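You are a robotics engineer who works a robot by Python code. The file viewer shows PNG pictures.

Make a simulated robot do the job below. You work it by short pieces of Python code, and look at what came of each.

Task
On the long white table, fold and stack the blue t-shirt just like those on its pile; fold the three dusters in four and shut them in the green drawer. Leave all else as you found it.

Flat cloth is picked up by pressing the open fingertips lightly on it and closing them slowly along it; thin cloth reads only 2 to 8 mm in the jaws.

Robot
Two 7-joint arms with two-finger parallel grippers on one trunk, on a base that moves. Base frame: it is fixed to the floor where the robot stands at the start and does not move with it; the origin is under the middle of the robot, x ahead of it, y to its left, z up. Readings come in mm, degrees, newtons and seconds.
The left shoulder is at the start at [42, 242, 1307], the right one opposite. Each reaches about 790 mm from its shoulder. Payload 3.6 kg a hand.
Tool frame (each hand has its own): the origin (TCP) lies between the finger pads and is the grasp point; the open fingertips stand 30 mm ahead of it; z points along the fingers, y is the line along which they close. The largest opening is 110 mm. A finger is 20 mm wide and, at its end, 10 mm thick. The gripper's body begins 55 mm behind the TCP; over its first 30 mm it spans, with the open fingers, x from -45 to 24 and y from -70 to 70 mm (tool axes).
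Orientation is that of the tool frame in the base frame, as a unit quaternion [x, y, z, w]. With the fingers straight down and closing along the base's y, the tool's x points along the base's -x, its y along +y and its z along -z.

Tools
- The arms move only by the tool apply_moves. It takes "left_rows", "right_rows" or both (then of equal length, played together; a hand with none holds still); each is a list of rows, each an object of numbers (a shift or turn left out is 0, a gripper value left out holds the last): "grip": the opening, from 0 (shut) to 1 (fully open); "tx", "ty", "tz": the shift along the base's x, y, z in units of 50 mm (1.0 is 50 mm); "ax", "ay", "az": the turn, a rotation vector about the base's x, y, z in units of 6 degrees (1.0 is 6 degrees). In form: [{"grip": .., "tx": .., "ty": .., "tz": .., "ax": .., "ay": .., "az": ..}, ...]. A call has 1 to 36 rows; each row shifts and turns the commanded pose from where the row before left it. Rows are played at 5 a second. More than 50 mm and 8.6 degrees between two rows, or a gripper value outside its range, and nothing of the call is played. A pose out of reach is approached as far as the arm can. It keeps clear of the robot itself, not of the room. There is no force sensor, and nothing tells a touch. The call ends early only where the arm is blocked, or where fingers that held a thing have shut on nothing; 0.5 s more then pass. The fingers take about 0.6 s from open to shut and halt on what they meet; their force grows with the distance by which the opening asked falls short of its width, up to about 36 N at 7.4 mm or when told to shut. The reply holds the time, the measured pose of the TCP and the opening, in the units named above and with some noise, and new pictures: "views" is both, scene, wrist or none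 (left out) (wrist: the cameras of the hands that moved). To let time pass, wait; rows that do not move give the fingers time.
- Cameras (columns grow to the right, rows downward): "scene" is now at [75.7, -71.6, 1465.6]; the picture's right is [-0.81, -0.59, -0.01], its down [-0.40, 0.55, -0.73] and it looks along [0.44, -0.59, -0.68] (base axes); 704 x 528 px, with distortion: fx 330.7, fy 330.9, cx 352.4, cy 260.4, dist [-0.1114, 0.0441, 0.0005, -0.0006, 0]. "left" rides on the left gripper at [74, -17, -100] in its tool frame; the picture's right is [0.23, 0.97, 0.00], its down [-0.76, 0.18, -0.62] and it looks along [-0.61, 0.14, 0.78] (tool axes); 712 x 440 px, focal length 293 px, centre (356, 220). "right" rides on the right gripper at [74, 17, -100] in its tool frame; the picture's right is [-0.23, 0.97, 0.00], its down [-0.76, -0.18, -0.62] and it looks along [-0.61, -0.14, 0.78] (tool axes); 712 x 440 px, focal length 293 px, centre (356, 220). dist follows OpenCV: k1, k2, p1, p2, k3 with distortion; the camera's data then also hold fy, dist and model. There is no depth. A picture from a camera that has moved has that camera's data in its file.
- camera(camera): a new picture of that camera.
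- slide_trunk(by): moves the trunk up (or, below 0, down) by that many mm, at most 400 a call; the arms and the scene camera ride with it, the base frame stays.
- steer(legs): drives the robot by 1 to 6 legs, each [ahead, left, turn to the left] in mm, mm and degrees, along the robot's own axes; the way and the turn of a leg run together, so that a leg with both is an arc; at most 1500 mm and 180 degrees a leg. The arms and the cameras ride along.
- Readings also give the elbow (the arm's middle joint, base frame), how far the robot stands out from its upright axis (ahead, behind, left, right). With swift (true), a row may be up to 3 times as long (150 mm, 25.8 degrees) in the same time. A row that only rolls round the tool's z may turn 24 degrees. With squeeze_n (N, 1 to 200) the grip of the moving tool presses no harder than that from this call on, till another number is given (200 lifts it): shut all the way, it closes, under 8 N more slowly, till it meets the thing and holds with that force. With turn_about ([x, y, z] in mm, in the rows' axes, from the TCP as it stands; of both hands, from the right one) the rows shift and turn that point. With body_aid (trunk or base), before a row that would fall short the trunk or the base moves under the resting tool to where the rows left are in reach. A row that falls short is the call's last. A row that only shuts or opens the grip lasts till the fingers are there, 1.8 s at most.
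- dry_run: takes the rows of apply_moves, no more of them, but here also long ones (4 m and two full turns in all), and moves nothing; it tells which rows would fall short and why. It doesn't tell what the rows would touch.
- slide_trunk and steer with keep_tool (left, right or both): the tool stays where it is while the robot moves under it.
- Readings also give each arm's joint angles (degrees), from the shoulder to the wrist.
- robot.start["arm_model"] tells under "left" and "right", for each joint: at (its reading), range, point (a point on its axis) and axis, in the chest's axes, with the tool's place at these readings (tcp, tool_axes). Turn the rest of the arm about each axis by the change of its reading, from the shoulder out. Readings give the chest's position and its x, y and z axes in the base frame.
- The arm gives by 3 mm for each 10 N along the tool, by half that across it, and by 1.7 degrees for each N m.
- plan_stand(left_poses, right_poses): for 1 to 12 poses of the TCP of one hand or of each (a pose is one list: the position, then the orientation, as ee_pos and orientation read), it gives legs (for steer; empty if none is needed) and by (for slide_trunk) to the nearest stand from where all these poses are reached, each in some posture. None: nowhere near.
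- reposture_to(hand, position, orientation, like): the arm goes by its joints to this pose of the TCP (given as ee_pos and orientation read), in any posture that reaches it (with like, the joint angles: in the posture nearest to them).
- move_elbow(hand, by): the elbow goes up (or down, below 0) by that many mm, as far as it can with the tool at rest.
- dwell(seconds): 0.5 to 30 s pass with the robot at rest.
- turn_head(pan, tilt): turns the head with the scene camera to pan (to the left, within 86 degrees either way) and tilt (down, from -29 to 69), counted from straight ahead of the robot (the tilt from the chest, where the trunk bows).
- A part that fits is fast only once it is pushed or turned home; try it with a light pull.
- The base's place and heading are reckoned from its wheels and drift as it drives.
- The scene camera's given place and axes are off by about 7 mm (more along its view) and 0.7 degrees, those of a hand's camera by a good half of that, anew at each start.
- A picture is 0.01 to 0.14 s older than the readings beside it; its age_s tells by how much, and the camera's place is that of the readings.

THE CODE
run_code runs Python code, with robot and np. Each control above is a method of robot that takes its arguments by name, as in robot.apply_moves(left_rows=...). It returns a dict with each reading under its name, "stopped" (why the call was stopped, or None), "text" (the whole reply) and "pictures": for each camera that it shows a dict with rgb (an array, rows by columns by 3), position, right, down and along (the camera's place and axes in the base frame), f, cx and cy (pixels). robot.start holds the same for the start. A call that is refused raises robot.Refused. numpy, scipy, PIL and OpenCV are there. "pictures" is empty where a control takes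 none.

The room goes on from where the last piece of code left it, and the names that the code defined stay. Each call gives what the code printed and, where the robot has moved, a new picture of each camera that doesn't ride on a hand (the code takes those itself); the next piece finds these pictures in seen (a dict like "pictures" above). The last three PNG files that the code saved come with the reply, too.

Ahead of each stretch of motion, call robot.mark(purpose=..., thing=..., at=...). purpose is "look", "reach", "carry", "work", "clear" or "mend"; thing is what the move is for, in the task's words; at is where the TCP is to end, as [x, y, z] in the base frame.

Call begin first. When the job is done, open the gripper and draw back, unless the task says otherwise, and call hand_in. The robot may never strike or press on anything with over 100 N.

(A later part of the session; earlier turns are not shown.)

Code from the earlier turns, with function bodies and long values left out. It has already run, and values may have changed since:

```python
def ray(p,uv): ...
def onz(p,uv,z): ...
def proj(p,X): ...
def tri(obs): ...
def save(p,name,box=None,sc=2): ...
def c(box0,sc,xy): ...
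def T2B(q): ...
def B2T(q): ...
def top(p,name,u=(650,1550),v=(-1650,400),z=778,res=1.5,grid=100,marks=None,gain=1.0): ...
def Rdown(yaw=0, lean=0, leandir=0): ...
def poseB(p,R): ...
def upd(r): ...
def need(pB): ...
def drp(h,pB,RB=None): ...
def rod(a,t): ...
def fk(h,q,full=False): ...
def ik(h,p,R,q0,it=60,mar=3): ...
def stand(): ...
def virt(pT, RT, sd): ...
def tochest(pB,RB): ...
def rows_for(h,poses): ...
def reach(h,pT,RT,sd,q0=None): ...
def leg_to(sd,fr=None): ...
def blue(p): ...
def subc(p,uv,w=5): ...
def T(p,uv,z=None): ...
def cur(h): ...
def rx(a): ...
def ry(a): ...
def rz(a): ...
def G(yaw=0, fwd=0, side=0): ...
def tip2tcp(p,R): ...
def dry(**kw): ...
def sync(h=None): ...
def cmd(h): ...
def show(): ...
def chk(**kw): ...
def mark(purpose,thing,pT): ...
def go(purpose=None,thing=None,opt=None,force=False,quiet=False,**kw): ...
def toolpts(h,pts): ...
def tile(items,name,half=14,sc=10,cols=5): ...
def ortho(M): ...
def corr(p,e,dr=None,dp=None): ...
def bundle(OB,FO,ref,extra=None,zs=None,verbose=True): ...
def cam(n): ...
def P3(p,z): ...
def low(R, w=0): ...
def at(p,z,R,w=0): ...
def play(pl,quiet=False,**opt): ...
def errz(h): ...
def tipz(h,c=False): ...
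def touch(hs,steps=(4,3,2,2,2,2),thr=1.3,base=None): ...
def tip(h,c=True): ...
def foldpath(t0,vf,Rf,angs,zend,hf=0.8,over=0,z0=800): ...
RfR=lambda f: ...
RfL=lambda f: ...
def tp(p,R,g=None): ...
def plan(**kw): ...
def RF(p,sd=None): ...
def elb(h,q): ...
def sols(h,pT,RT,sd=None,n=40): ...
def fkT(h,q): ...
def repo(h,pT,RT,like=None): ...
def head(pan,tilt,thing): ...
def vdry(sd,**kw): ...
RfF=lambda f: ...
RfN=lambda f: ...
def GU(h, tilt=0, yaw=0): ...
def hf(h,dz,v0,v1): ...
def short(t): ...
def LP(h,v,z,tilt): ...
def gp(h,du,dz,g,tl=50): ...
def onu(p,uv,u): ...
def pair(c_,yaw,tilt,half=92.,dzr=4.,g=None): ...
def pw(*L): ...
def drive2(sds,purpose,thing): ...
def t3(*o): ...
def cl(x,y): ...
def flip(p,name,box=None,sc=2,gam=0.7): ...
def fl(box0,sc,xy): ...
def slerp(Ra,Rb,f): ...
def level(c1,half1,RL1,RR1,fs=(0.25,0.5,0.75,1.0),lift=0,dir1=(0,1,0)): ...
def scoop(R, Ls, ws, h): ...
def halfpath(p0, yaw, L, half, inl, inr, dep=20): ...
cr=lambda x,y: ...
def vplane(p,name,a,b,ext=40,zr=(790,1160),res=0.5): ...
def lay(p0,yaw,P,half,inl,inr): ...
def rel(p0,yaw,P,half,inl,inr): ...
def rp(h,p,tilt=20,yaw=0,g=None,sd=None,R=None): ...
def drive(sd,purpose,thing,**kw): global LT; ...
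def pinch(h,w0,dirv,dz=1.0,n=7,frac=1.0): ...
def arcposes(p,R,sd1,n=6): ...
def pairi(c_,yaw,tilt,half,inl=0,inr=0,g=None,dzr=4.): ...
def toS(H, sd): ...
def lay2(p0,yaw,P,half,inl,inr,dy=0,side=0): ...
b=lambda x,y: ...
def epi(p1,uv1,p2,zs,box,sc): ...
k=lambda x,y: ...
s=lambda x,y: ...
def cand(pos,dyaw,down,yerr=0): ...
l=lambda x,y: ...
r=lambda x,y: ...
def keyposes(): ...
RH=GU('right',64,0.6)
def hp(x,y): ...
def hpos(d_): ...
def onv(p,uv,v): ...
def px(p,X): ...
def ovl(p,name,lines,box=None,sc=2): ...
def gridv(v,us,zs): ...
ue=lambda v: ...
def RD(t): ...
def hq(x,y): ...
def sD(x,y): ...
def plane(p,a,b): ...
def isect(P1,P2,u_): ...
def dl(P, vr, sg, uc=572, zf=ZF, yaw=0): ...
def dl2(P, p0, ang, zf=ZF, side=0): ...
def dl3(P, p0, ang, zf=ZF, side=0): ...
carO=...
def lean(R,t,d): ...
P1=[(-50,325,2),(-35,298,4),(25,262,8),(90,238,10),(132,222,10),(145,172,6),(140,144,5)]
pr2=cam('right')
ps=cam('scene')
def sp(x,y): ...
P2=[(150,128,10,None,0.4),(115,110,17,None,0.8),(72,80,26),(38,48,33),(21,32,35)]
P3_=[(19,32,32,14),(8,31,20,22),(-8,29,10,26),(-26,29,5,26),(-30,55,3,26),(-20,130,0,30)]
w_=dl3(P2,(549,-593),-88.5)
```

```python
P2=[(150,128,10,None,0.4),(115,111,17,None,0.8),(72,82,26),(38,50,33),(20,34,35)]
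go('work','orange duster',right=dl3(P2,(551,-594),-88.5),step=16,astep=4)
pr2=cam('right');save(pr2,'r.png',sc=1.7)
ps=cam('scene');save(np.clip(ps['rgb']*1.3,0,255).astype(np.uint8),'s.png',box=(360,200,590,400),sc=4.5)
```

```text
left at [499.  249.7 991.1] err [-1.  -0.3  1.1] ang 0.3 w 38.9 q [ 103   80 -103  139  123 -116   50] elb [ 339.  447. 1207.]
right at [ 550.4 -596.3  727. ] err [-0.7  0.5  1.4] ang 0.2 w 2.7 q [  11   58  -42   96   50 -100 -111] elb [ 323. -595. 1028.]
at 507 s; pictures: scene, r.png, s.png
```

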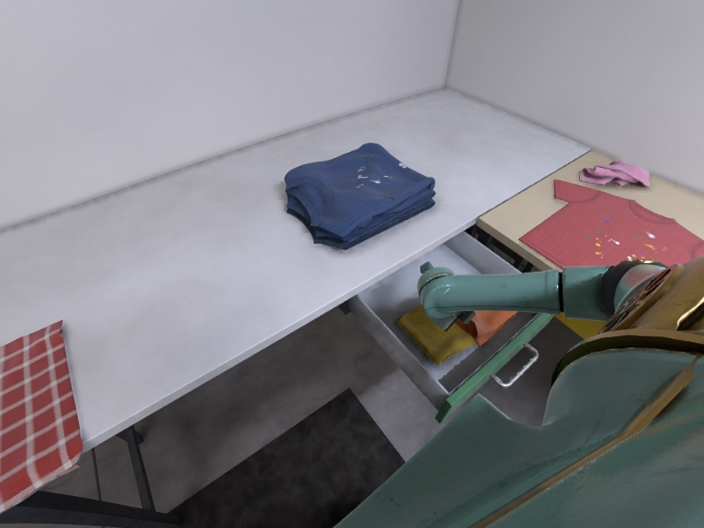

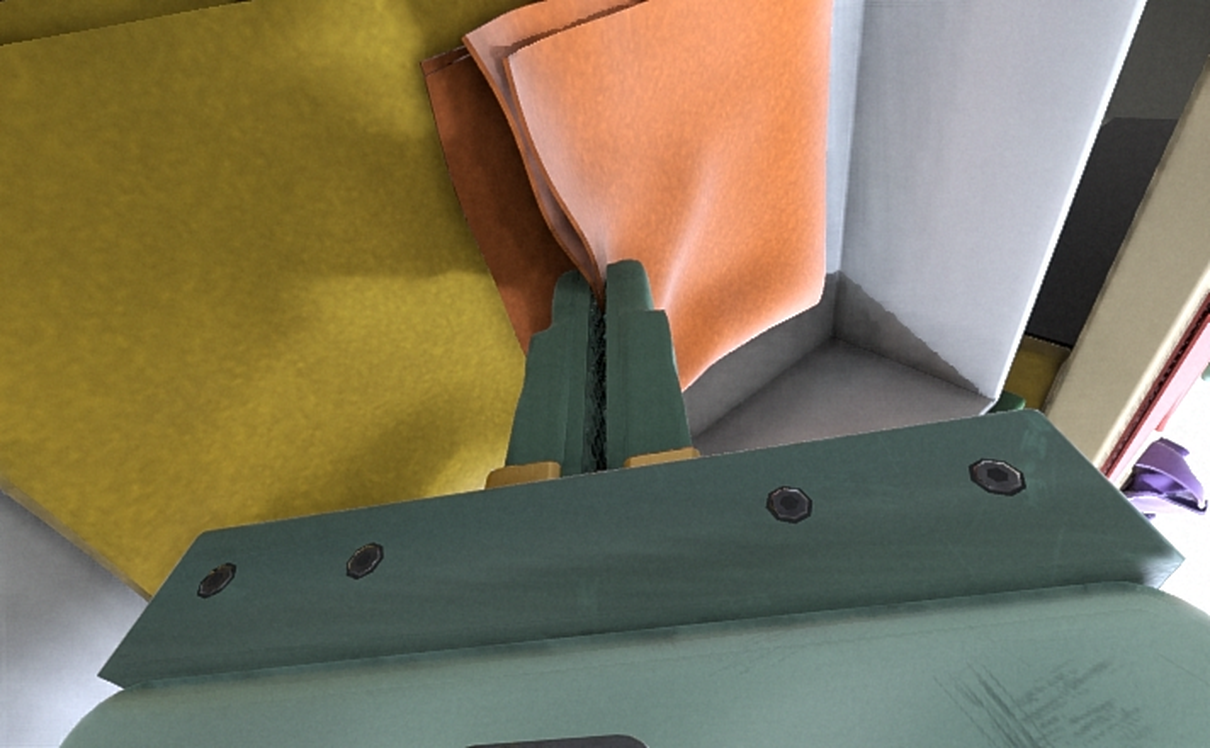

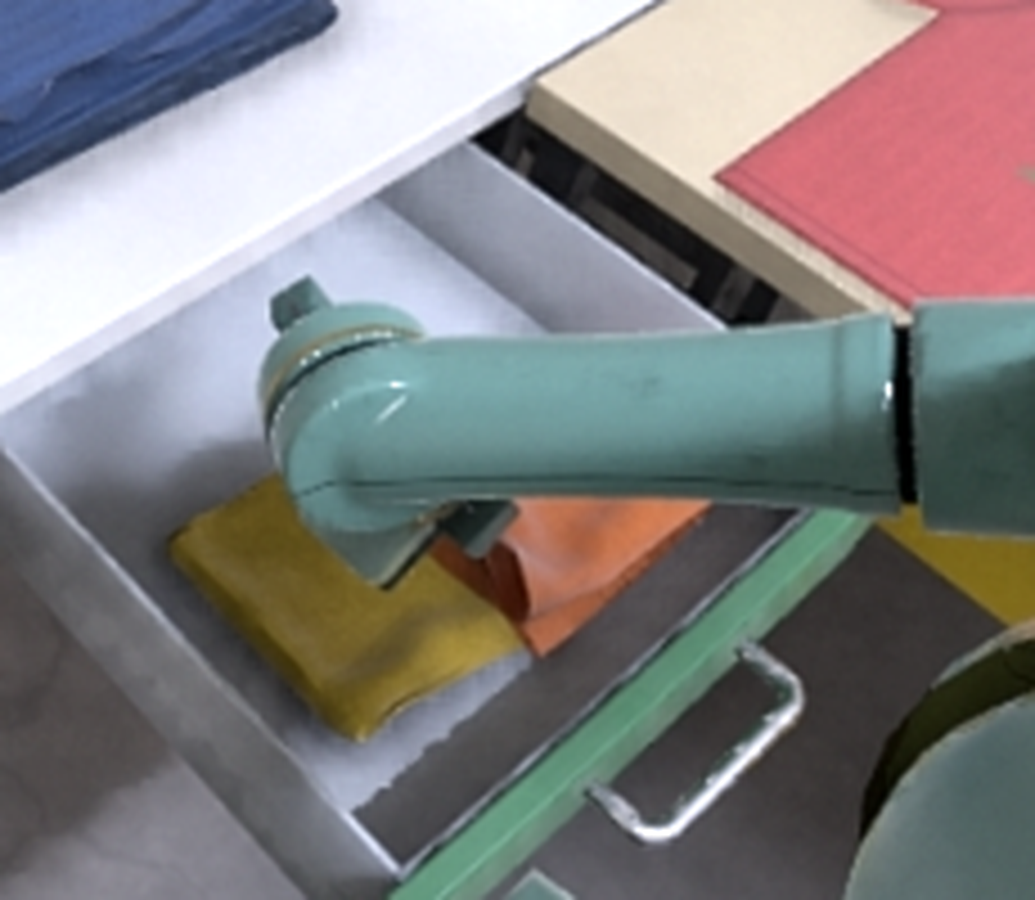

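```python
P3_=[(18,32,32,14),(8,31,20,22),(-7,29,10,26),(-24,30,5,26),(-28,55,3,26),(-35,140,0,30)]
w_=dl3(P3_,(548,-594),-88.5)
go('clear','orange duster',right=w_[:4],step=9,astep=4.5,quiet=True)
go('clear','orange duster',right=w_[4:],step=35)
pr2=cam('right');save(pr2,'r.png',sc=1.7)
ps=cam('scene');save(np.clip(ps['rgb']*1.3,0,255).astype(np.uint8),'s.png',box=(360,200,590,400),sc=4.5)
```

```text
left at [498.9 249.7 991.1] err [-1.1 -0.3  1.1] ang 0.3 w 38.9 q [ 103   80 -103  139  123 -116   50] elb [ 339.  447. 1207.]
right at [ 546.  -559.1  838.4] err [-1.1 -0.1  1.4] ang 0.3 w 30.8 q [   6   87  -32  112   93  -71 -134] elb [ 315. -651. 1175.]
at 511 s; pictures: scene, r.png, s.png
```

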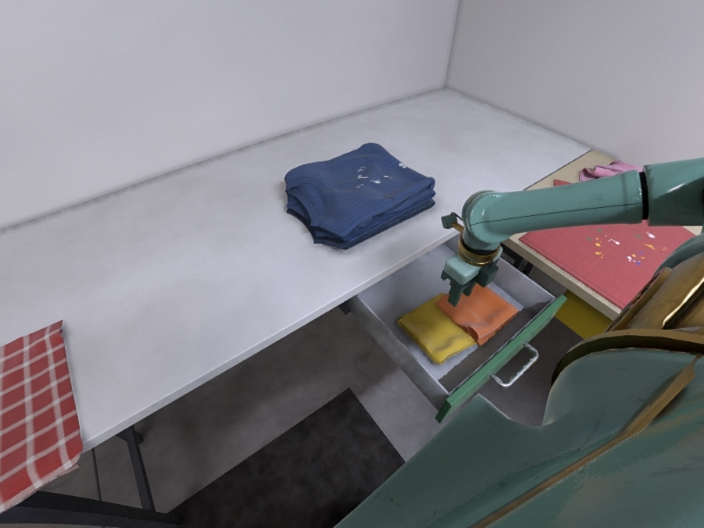

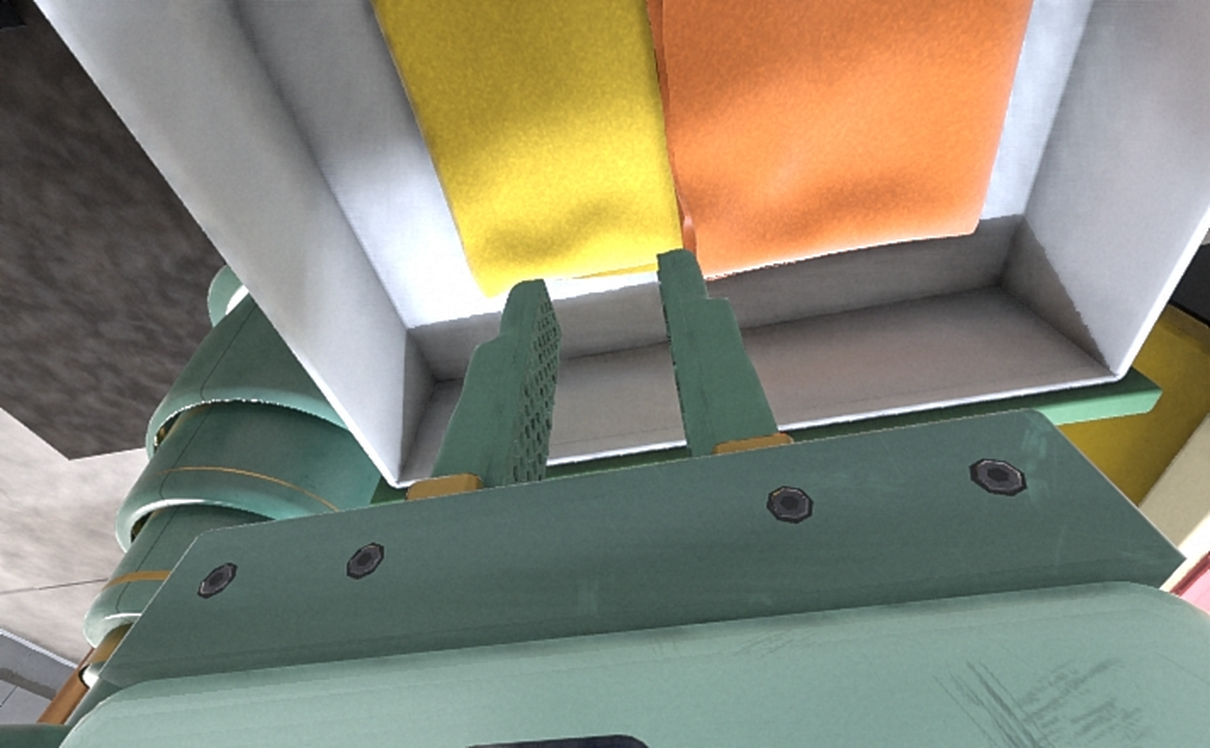

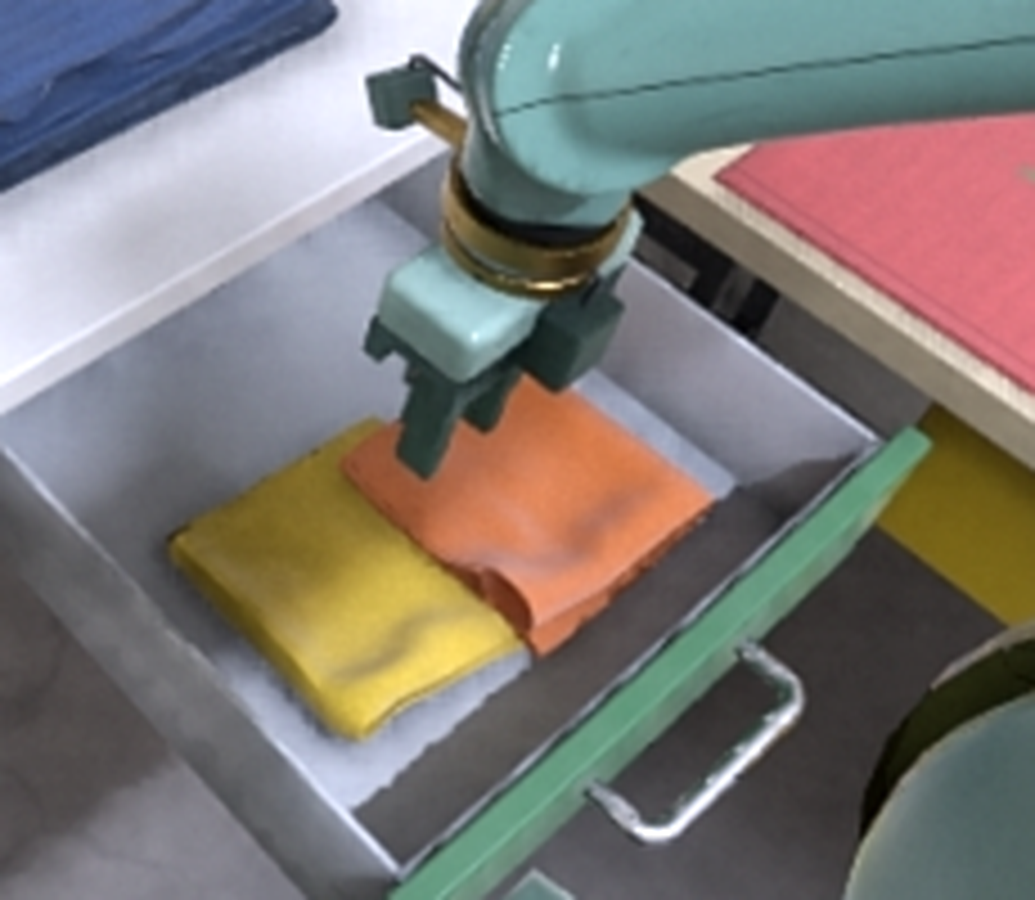

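```python
top(ps,'t.png',u=(420,760),v=(-800,-400),z=682,res=0.45,grid=25,gain=1.2)
RR=GU('right',55,1)
for sd in [(212,20,10),(212,60,5),(212,90,2),(230,40,12),(230,90,8),(212,0,18)]:
    sd=np.array(sd,float)
    p0_=RF(rz(-stand()[2]).apply(cur('right')[0]-np.r_[stand()[:2],0]),sd);R0=rz(sd[2]-stand()[2])*cur('right')[1]
    w_=[(p0_+[0,60,40],slerp(R0,RR,0.15)),tp((590,20,860),slerp(R0,RR,0.7)),tp((610,175,828),RR),tp((635,211,800),RR),tp((695,211,805),RR),tp((718,205,960),GU('right',35,0)),tp((738,190,1055),GU('right',23,0)),tp((720,150,1110),GU('right',18,-5)),tp((620,-150,1110),GU('right',14,-45))]
    print(sd,vdry(sd,right=w_)[:200])
```

```text
[212.  20.  10.] every row is in reach
[212.  60.   5.] every row is in reach
[212.  90.   2.] every row is in reach
[230.  40.  12.] right hand would fall short: row 2, 3, 4, 5 (row 2: joint 4 at its end (1 is at the shoulder); short by 128.0 mm and 25.0 degrees; another posture of the arm reaches the last pose; with body_aid the r
[230.  90.   8.] right hand would fall short: row 2, 3, 4 (row 2: joint 4 at its end (1 is at the shoulder); short by 113.0 mm and 23.0 degrees; another posture of the arm reaches the last pose; with body_aid the robo
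[212.   0.  18.] every row is in reach
at 511 s; pictures: scene, t.png
```

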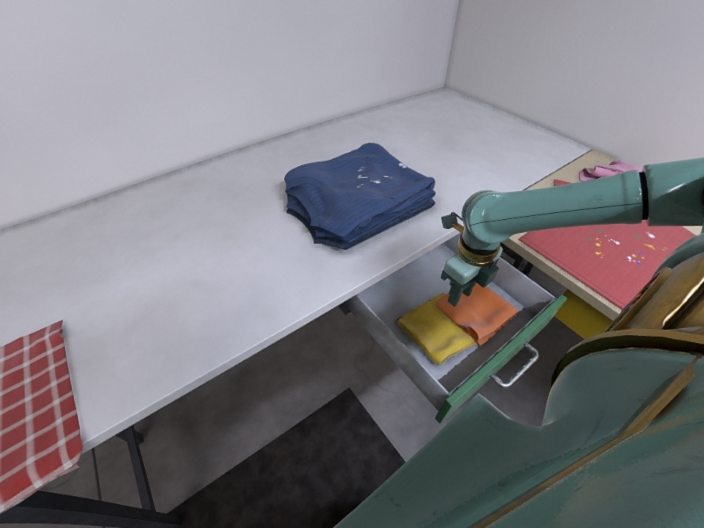

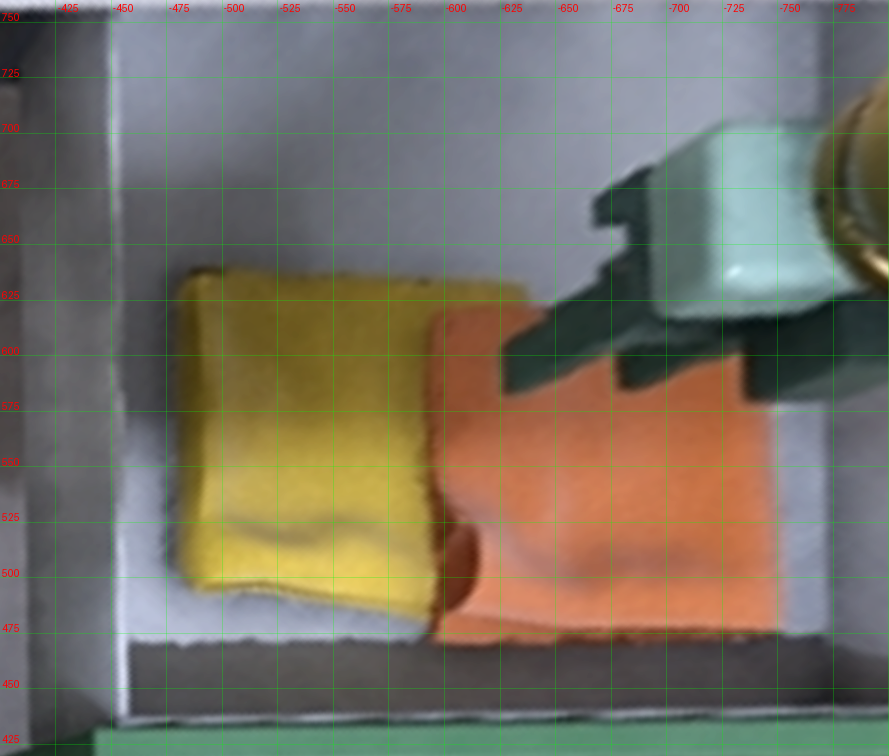

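```python
def redpath(sd,yw=1):
    RR=GU('right',55,yw)
    p0_=RF(rz(-stand()[2]).apply(cur('right')[0]-np.r_[stand()[:2],0]),sd);R0=rz(sd[2]-stand()[2])*cur('right')[1]
    A=[(p0_+[20,60,40],slerp(R0,RR,0.15)),tp((610,20,860),slerp(R0,RR,0.7)),tp((615,175,828),RR),tp((635,211,800),RR),tp((695,211,805),RR)]
    B=[tp((718,205,960),GU('right',35,yw)),tp((738,195,1055),GU('right',23,yw)),tp((730,170,1110),GU('right',18,8)),tp((680,-150,1115),lean(GU('right',0,40),14,0)),tp((595,-400,1095),lean(GU('right',0,72),8,-20)),tp((555,-490,1025),GU('right',2,90.6))]
    C=dl3([(-25,312,4),(30,275,8),(110,240,10),(150,185,6),(160,155,5),(115,125,17),(72,92,26),(22,42,35),(-24,38,5),(-35,140,0)],(555,-535),-89.4)
    D=[tp((420,-560,850),slerp(GU('right',0,90),RH,0.5)),tp((350,-600,790),RH),tp((350,-601,712),RH),tp((385,-601,702),RH),tp((540,-600,702),RH),tp((699,-598,702),RH)]
    return A,B,C,D
for sd in [(212,20,10),(212,0,10),(212,-20,10),(212,-40,12),(212,-20,16),(200,-60,20),(212,-100,26),(212,20,3),(212,0,3),(212,-100,1.8)]:
    sd=np.array(sd,float);A,B,C,D=redpath(sd)
    print(sd,vdry(sd,right=A+B+C+D)[:170])
```

```text
[212.  20.  10.] right hand would fall short: row 15, 16, 17, 19, 20, 22, 23, 24, 25, 26, 27 (row 15: joint 7 at its end (1 is at the shoulder); short by 17.0 mm and 1.0 degrees; another 
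[212.   0.  10.] right hand would fall short: row 16, 19, 20, 21, 22, 23, 24, 25, 26, 27 (row 16: joint 7 at its end (1 is at the shoulder); short by 27.0 mm and 1.0 degrees; another post
[212. -20.  10.] right hand would fall short: row 4, 16, 18, 19, 20, 21, 22, 23, 24, 25, 26, 27 (row 4: the arm would meet the robot's body; short by 11.0 mm and 0.0 degrees; another post
[212. -40.  12.] right hand would fall short: row 4, 5, 22, 23, 24, 25, 26, 27 (row 4: the arm would meet the robot's body; short by 25.0 mm and 0.0 degrees; another posture of the arm re
[212. -20.  16.] right hand would fall short: row 16, 19, 20, 22, 23, 24, 25, 26, 27 (row 16: joint 7 at its end (1 is at the shoulder); short by 19.0 mm and 1.0 degrees; another posture 
[200. -60.  20.] right hand would fall short: row 22, 23, 24, 25, 26, 27 (row 22: joint 2, 7 at its end (1 is at the shoulder); short by 49.0 mm and 16.0 degrees; another posture of the a
[ 212. -100.   26.] right hand would fall short: row 4, 10 (row 4: joint 2 at its end (1 is at the shoulder); short by 11.0 mm and 0.0 degrees; another posture of the arm reaches the last po
[212.  20.   3.] right hand would fall short: row 15, 16, 27 (row 15: joint 7 at its end (1 is at the shoulder); short by 6.0 mm and 0.0 degrees; another posture of the arm reaches the la
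[212.   0.   3.] right hand would fall short: row 4, 5, 15, 16, 23, 24, 25, 26, 27 (row 4: the arm would meet the robot's body; short by 25.0 mm and 0.0 degrees; another posture of the ar
[ 212.  -100.     1.8] right hand would fall short: row 3, 4, 5, 6, 7, 8, 9 (row 3: joint 2 at its end (1 is at the shoulder); short by 62.0 mm and 12.0 degrees; another posture of the arm reac
at 511 s; pictures: scene
```

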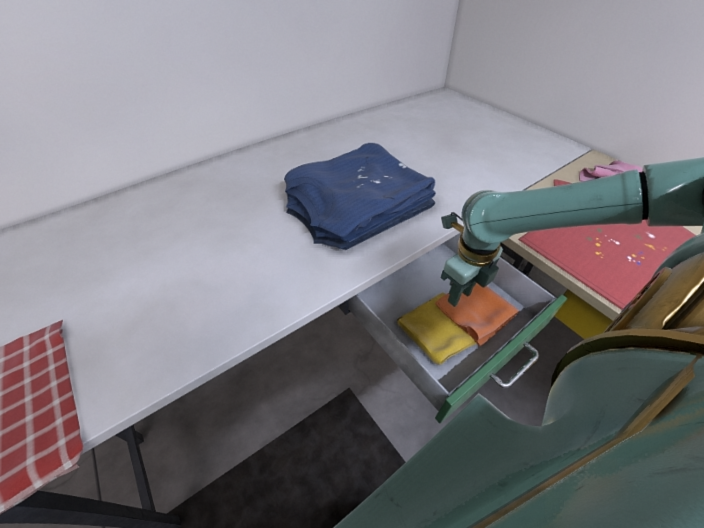

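```python
SA=stand().copy()
ps=drive((210,55,4),'reach','red duster')
ps=cam('scene')
top(ps,'t.png',u=(620,1020),v=(-50,350),z=802,res=0.45,grid=25);show()
```

```text
['stands out: [420.0, 320.0, 610.0, 620.0]'] None stand [210.   56.1   4. ]
left at [484.2 416.3 991.1] err [0. 0. 0.] ang 0.0 w 38.9 q [ 103   80 -103  139  123 -116   50] elb [ 317.  607. 1207.]
right at [ 561.2 -390.3  838.1] err [0. 0. 0.] ang 0.0 w 30.8 q [   6   87  -32  112   93  -71 -134] elb [ 334. -491. 1175.]
at 513 s; pictures: scene, t.png
```

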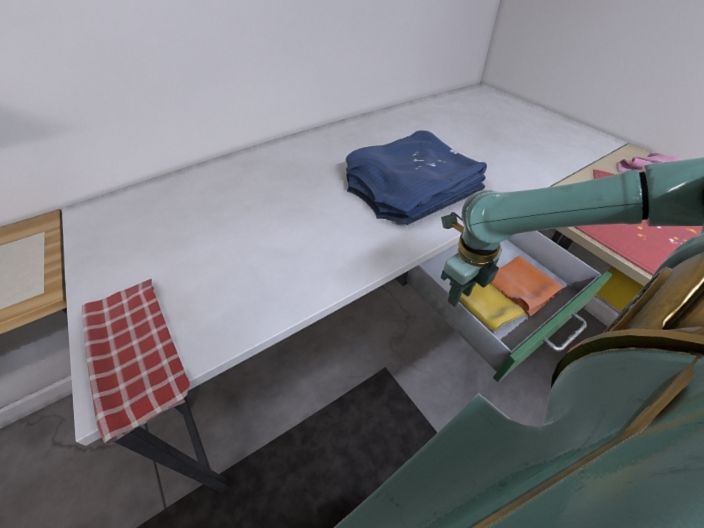

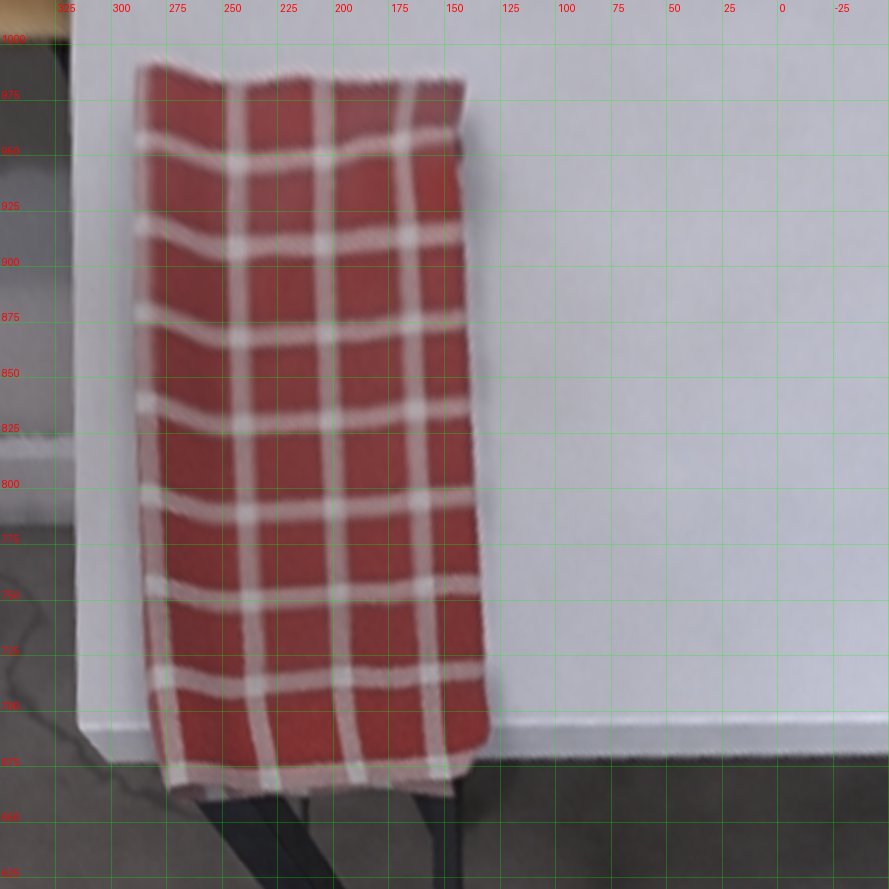

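```python
RR=GU('right',55,2);R0=cmd('right')[1]
way=[tp((580,-300,845),slerp(R0,RR,0.18),34),tp((612,20,858),slerp(R0,RR,0.72),40),tp((618,170,828),RR,44),tp((635,207,800),RR,44)]
carR=[tp((702,208,860),GU('right',48,2)),tp((718,208,960),GU('right',35,2)),tp((738,205,1055),GU('right',23,0)),tp((730,185,1110),GU('right',18,-6)),tp((660,-20,1112),GU('right',15,-35)),tp((600,-330,1095),GU('right',8,-75))]
print(chk(right=way),vdry(stand(),right=way+[tp((695,208,805),RR)]+carR))
go('reach','red checked duster',right=way)
pr1=cam('right')
edge=[([(ue(v_),v_,z_) for v_ in np.linspace(100,315,8)],'green') for z_ in (801,776)]
ovl(pr1,'r.png',gridv(208,range(650,711,10),range(770,831,10))+edge,box=(200,0,440,290),sc=3.6)
```

```text
('every row is in reach', 17) every row is in reach
left at [484.2 416.8 991. ] err [ 0.   0.5 -0.1] ang 0.2 w 38.9 q [ 103   80 -103  139  123 -116   50] elb [ 317.  607. 1207.]
right at [610.2 207.  817. ] err [-0.2  0.9 -0.2] ang 0.1 w 42.8 q [  35  -11  -82   78    4 -105   28] elb [424. -86. 940.]
at 518 s; pictures: scene, r.png
```

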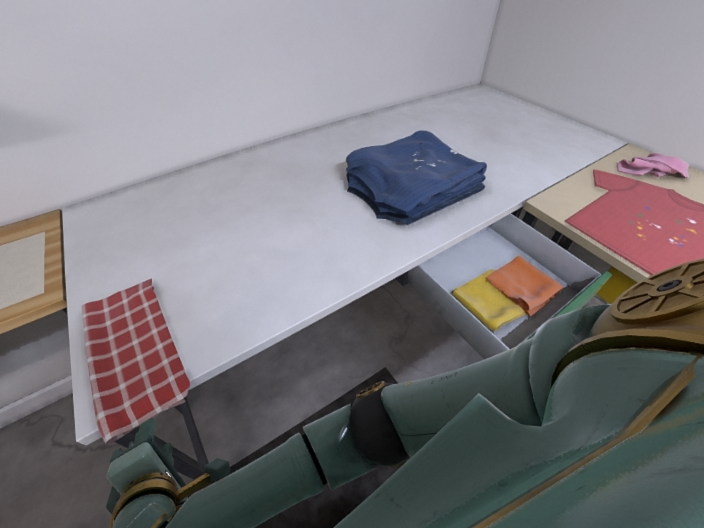

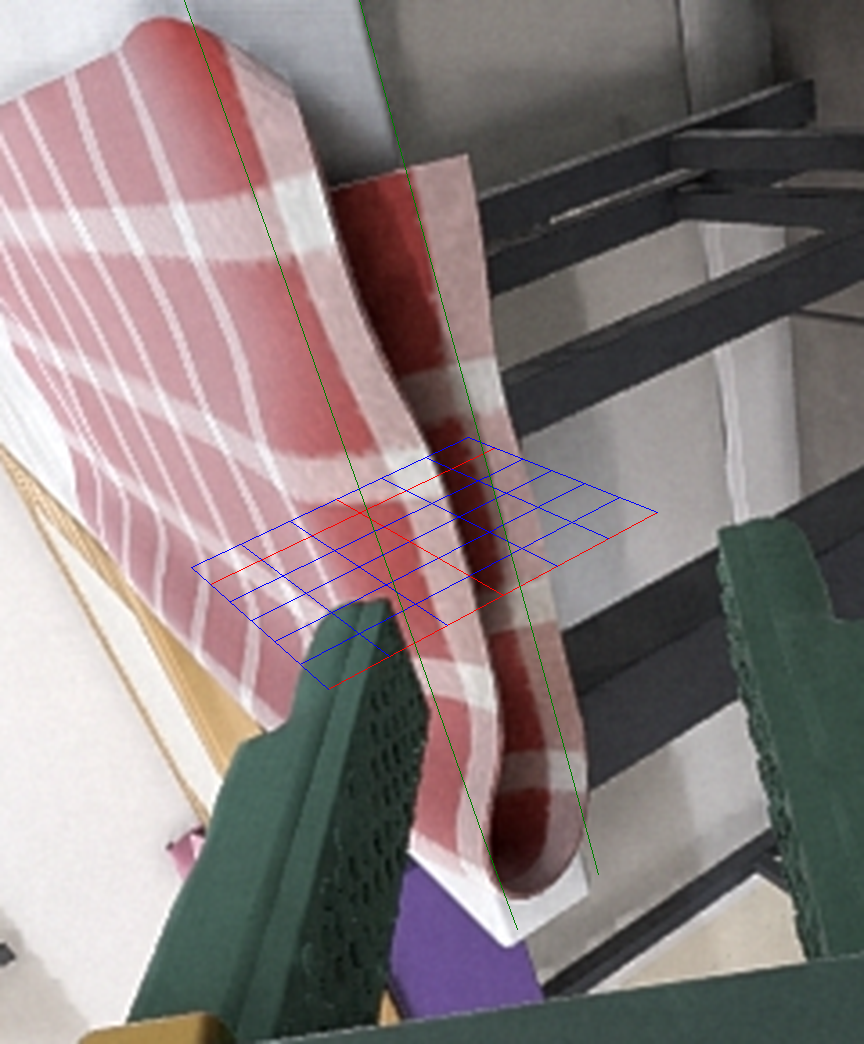

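```python
Ls=[(655,207,771),(684,207,770),(688,207,788),(689.5,207,801)]
sc_=scoop(RR,Ls,[60,64,40,17],'right')
last=sc_[-1]
go('reach','red checked duster',right=sc_,step=14,quiet=True)
go('reach','red checked duster',right=[(last[0],last[1],0)])
pr2=cam('right');save(pr2,'r.png',box=(200,0,520,320),sc=3)
print(tip('right',False))
print(chk(right=carR))
```

```text
left at [484.1 416.7 991. ] err [-0.1  0.4 -0.1] ang 0.2 w 38.9 q [ 103   80 -103  139  124 -116   50] elb [ 317.  607. 1207.]
right at [670.  206.9 827.1] err [0.2 0.5 1.9] ang 0.5 w 3.3 q [ 42 -11 -80  71   7 -98  25] elb [459. -81. 963.]
[694.7 207.6 810.1]
('every row is in reach', 23)
at 521 s; pictures: scene, r.png
```

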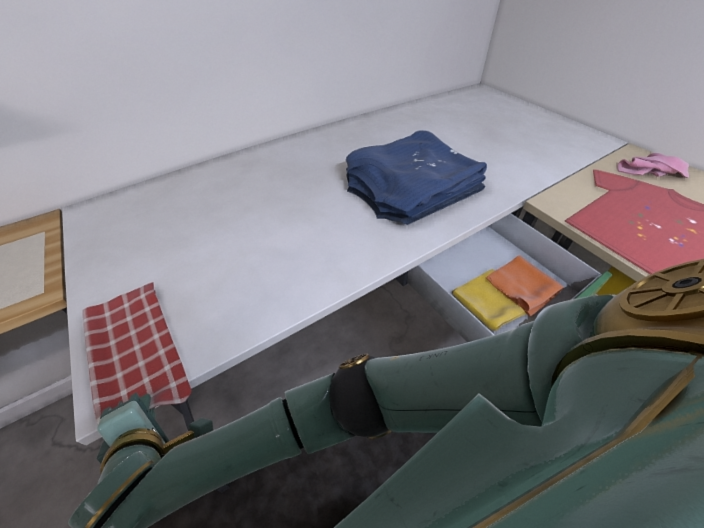

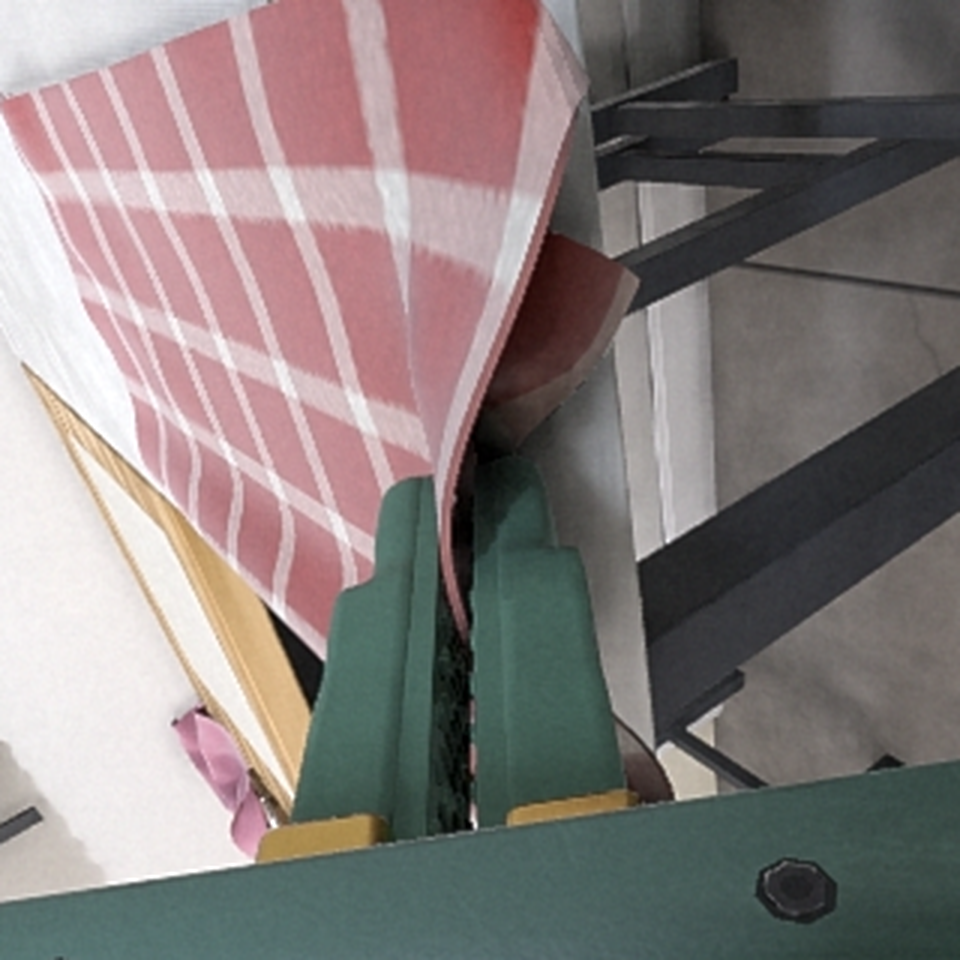

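```python
ims=[cam('right')['rgb'].astype(float) for _ in range(5)]
m_=np.mean(ims,0);g_=(255*(m_/255)**0.5).astype(np.uint8)
save(g_,'r.png',box=(320,60,440,240),sc=6)
ims=[cam('scene')['rgb'].astype(float) for _ in range(3)]
g_=(255*(np.mean(ims,0)/255)**0.65).astype(np.uint8)
save(g_,'s.png',box=(70,350,230,470),sc=6)
pl_=cam('left');save(pl_,'l.png',sc=1.5)
```

```text
at 521 s; pictures: r.png, s.png, l.png
```

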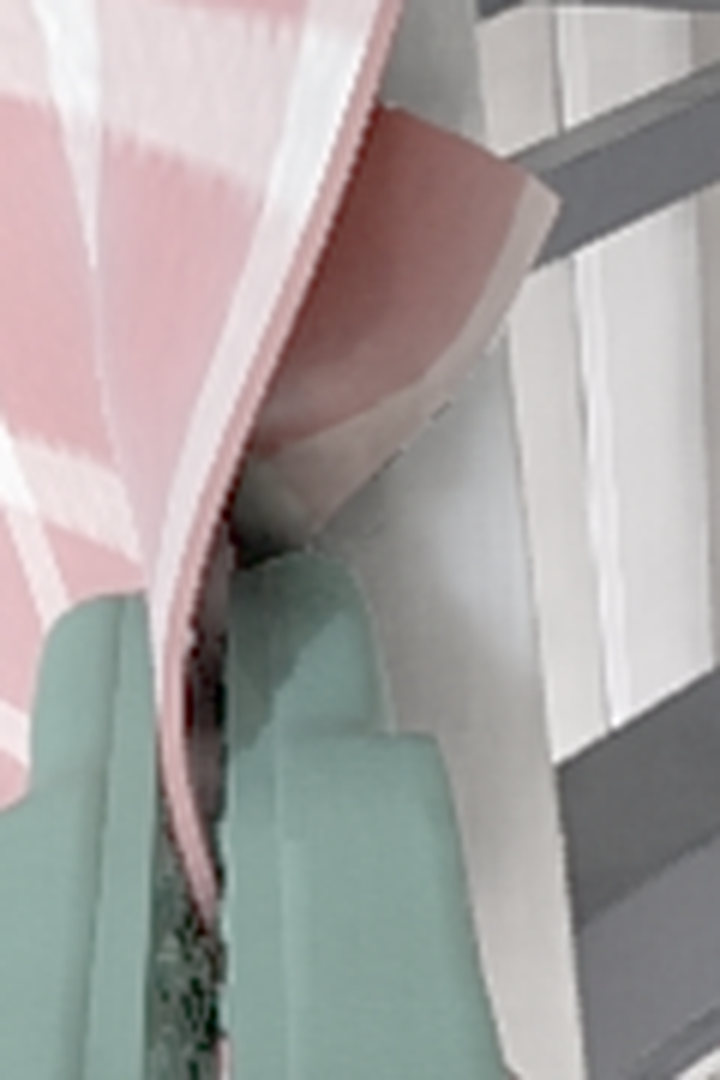

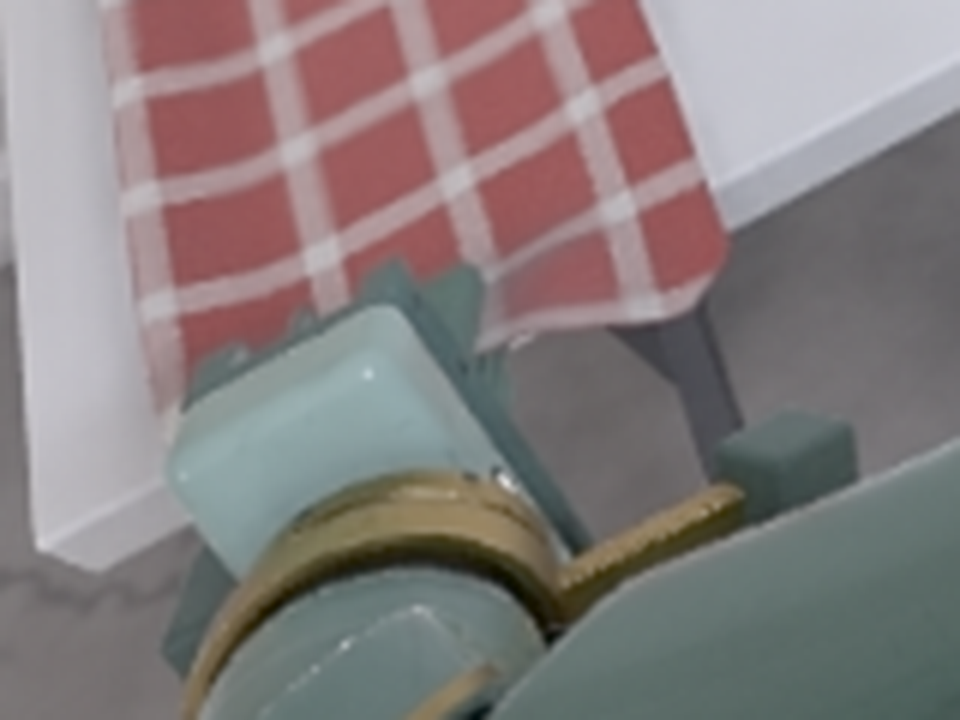

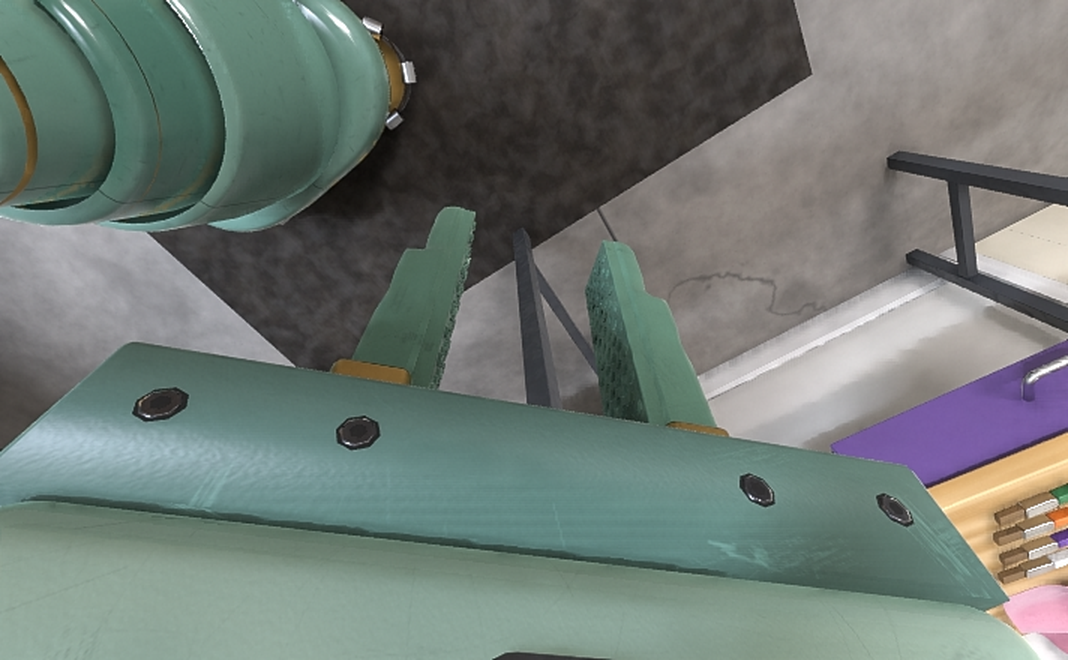

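```python
go('carry','red checked duster',right=carR[:1],step=25)
ims=[cam('right')['rgb'].astype(float) for _ in range(4)]
m_=np.mean(ims,0);g_=(255*(m_/255)**0.7).astype(np.uint8)
save(g_,'r.png',box=(240,0,500,300),sc=3.6)
```

```text
left at [484.2 417.  991. ] err [ 0.1  0.6 -0.1] ang 0.2 w 38.9 q [ 103   80 -103  139  124 -116   50] elb [ 317.  607. 1207.]
right at [679.5 208.  880.7] err [-0.2  0.8  0.6] ang 0.1 w 3.0 q [  43  -12  -70   79   18 -107   16] elb [466. -75. 970.]
at 522 s; pictures: scene, r.png
```

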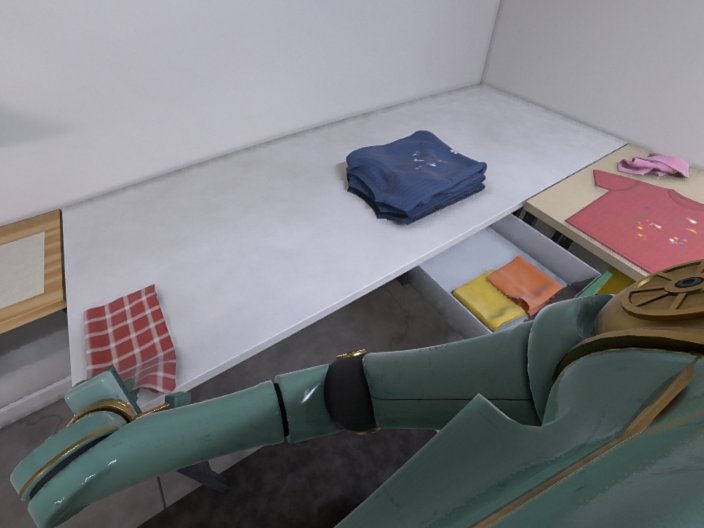

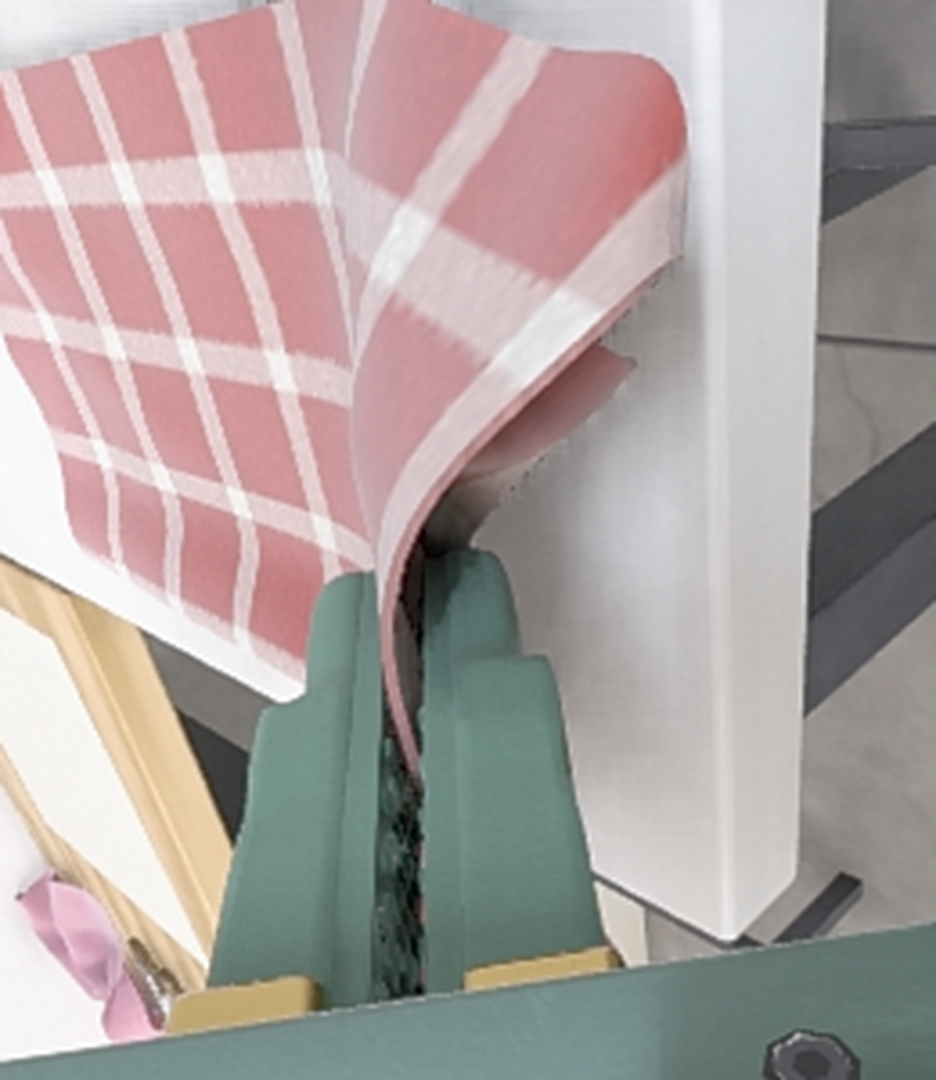

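```python
carR[-1]=tp((585,-400,1085),GU('right',6,-82))
ok=go('carry','red checked duster',right=carR[1:],step=32,astep=6.5)
pr2=cam('right');save(pr2,'r.png',sc=1.5)
ps=cam('scene');save(np.clip(ps['rgb']*1.3,0,255).astype(np.uint8),'s.png',box=(360,110,620,400),sc=3.6)
```

```text
left at [484.1 416.5 991.1] err [-0.   0.2  0. ] ang 0.0 w 38.9 q [ 103   80 -103  139  123 -116   50] elb [ 317.  607. 1207.]
right at [ 583.6 -397.3 1115.8] err [-0.9 -0.4  1. ] ang 0.3 w 2.9 q [ 112   91  -86  117  147 -141   75] elb [ 330. -492. 1214.]
at 530 s; pictures: scene, r.png, s.png
```

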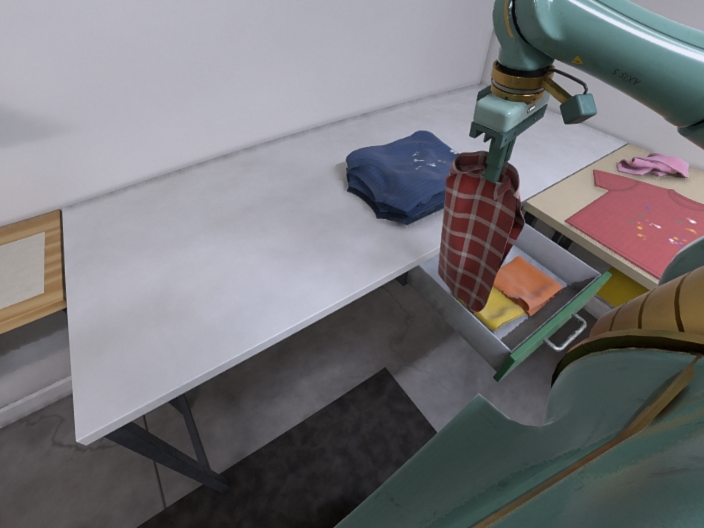

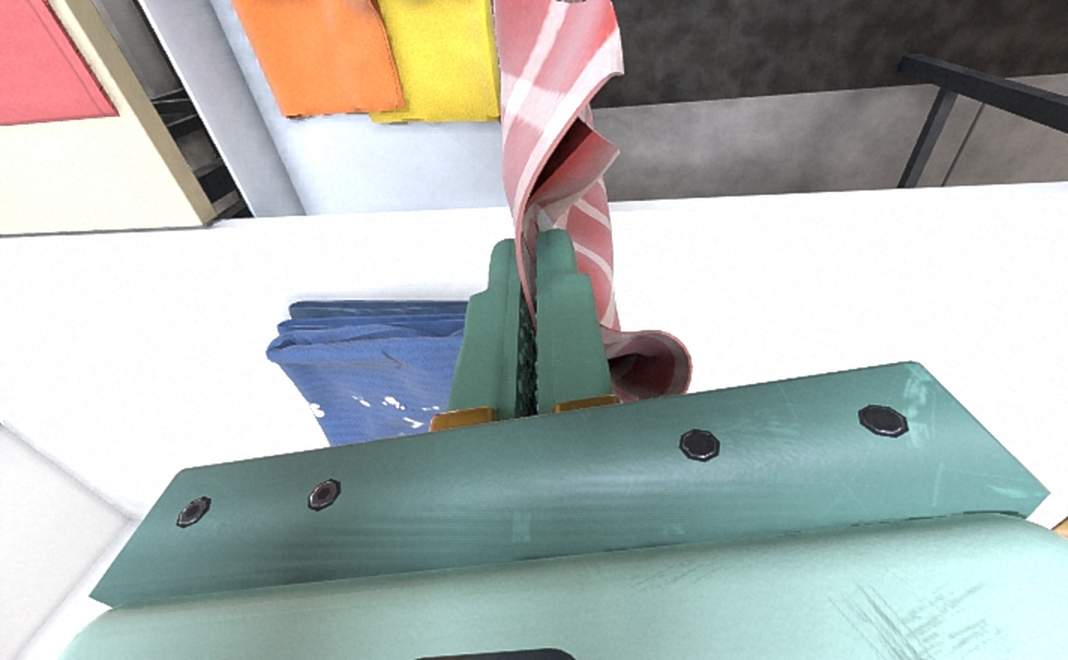

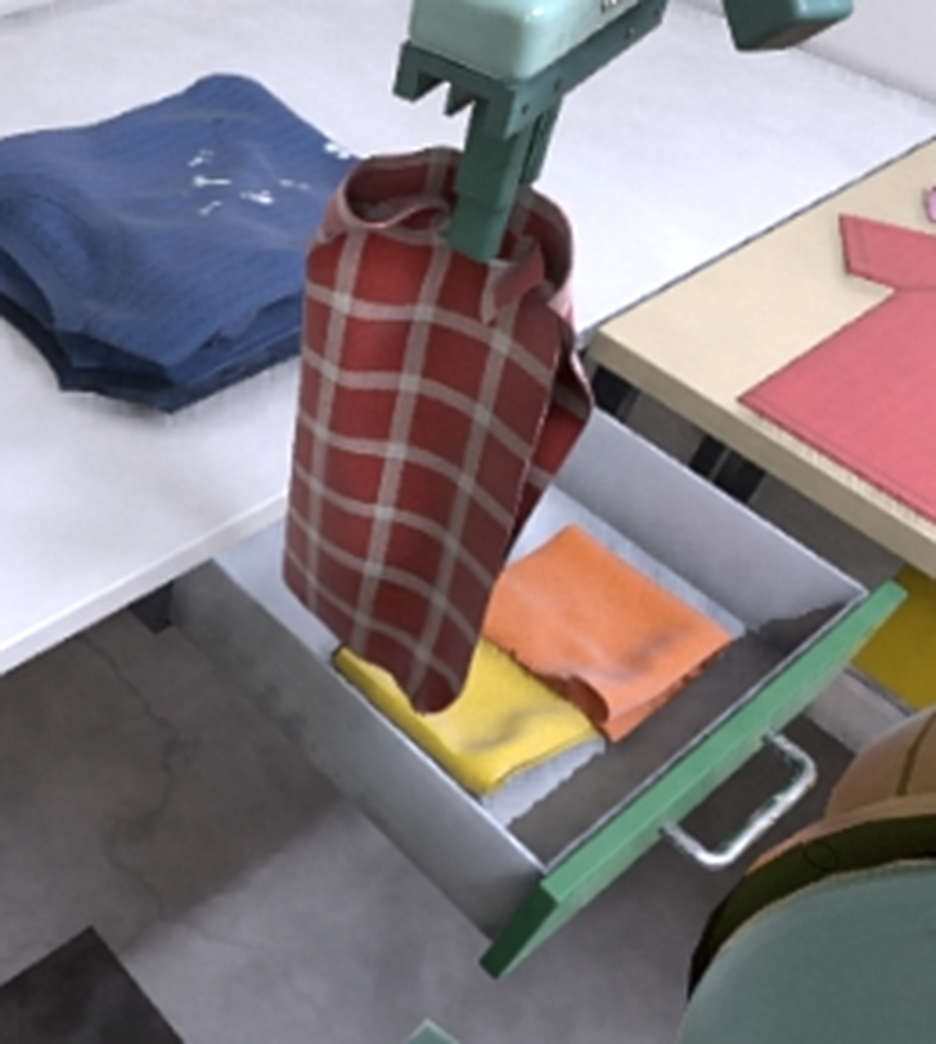

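```python
psB=ps;prB=pr2
ps=drive((212,-100,2),'carry','red checked duster')
ps=cam('scene');pr2=cam('right');show()
ims=[cam('scene')['rgb'].astype(float) for _ in range(3)]
g_=(255*(np.mean(ims,0)/255)**0.7).astype(np.uint8)
save(g_,'s.png',box=(390,130,570,380),sc=4.5)
save(pr2,'r.png',sc=1.5)
top(ps,'t.png',u=(380,760),v=(-820,-380),z=682,res=0.5,grid=25,gain=1.2)
```

```text
['stands out: [390.0, 310.0, 610.0, 620.0]'] None stand [ 207.3 -100.     2. ]
left at [499.  254.2 990.5] err [0. 0. 0.] ang 0.0 w 38.9 q [ 103   80 -103  139  123 -116   50] elb [ 338.  450. 1207.]
right at [ 570.6 -561.1 1115.9] err [0. 0. 0.] ang 0.0 w 2.9 q [ 112   91  -86  117  147 -141   76] elb [ 315. -650. 1214.]
at 533 s; pictures: scene, s.png, r.png, t.png
```

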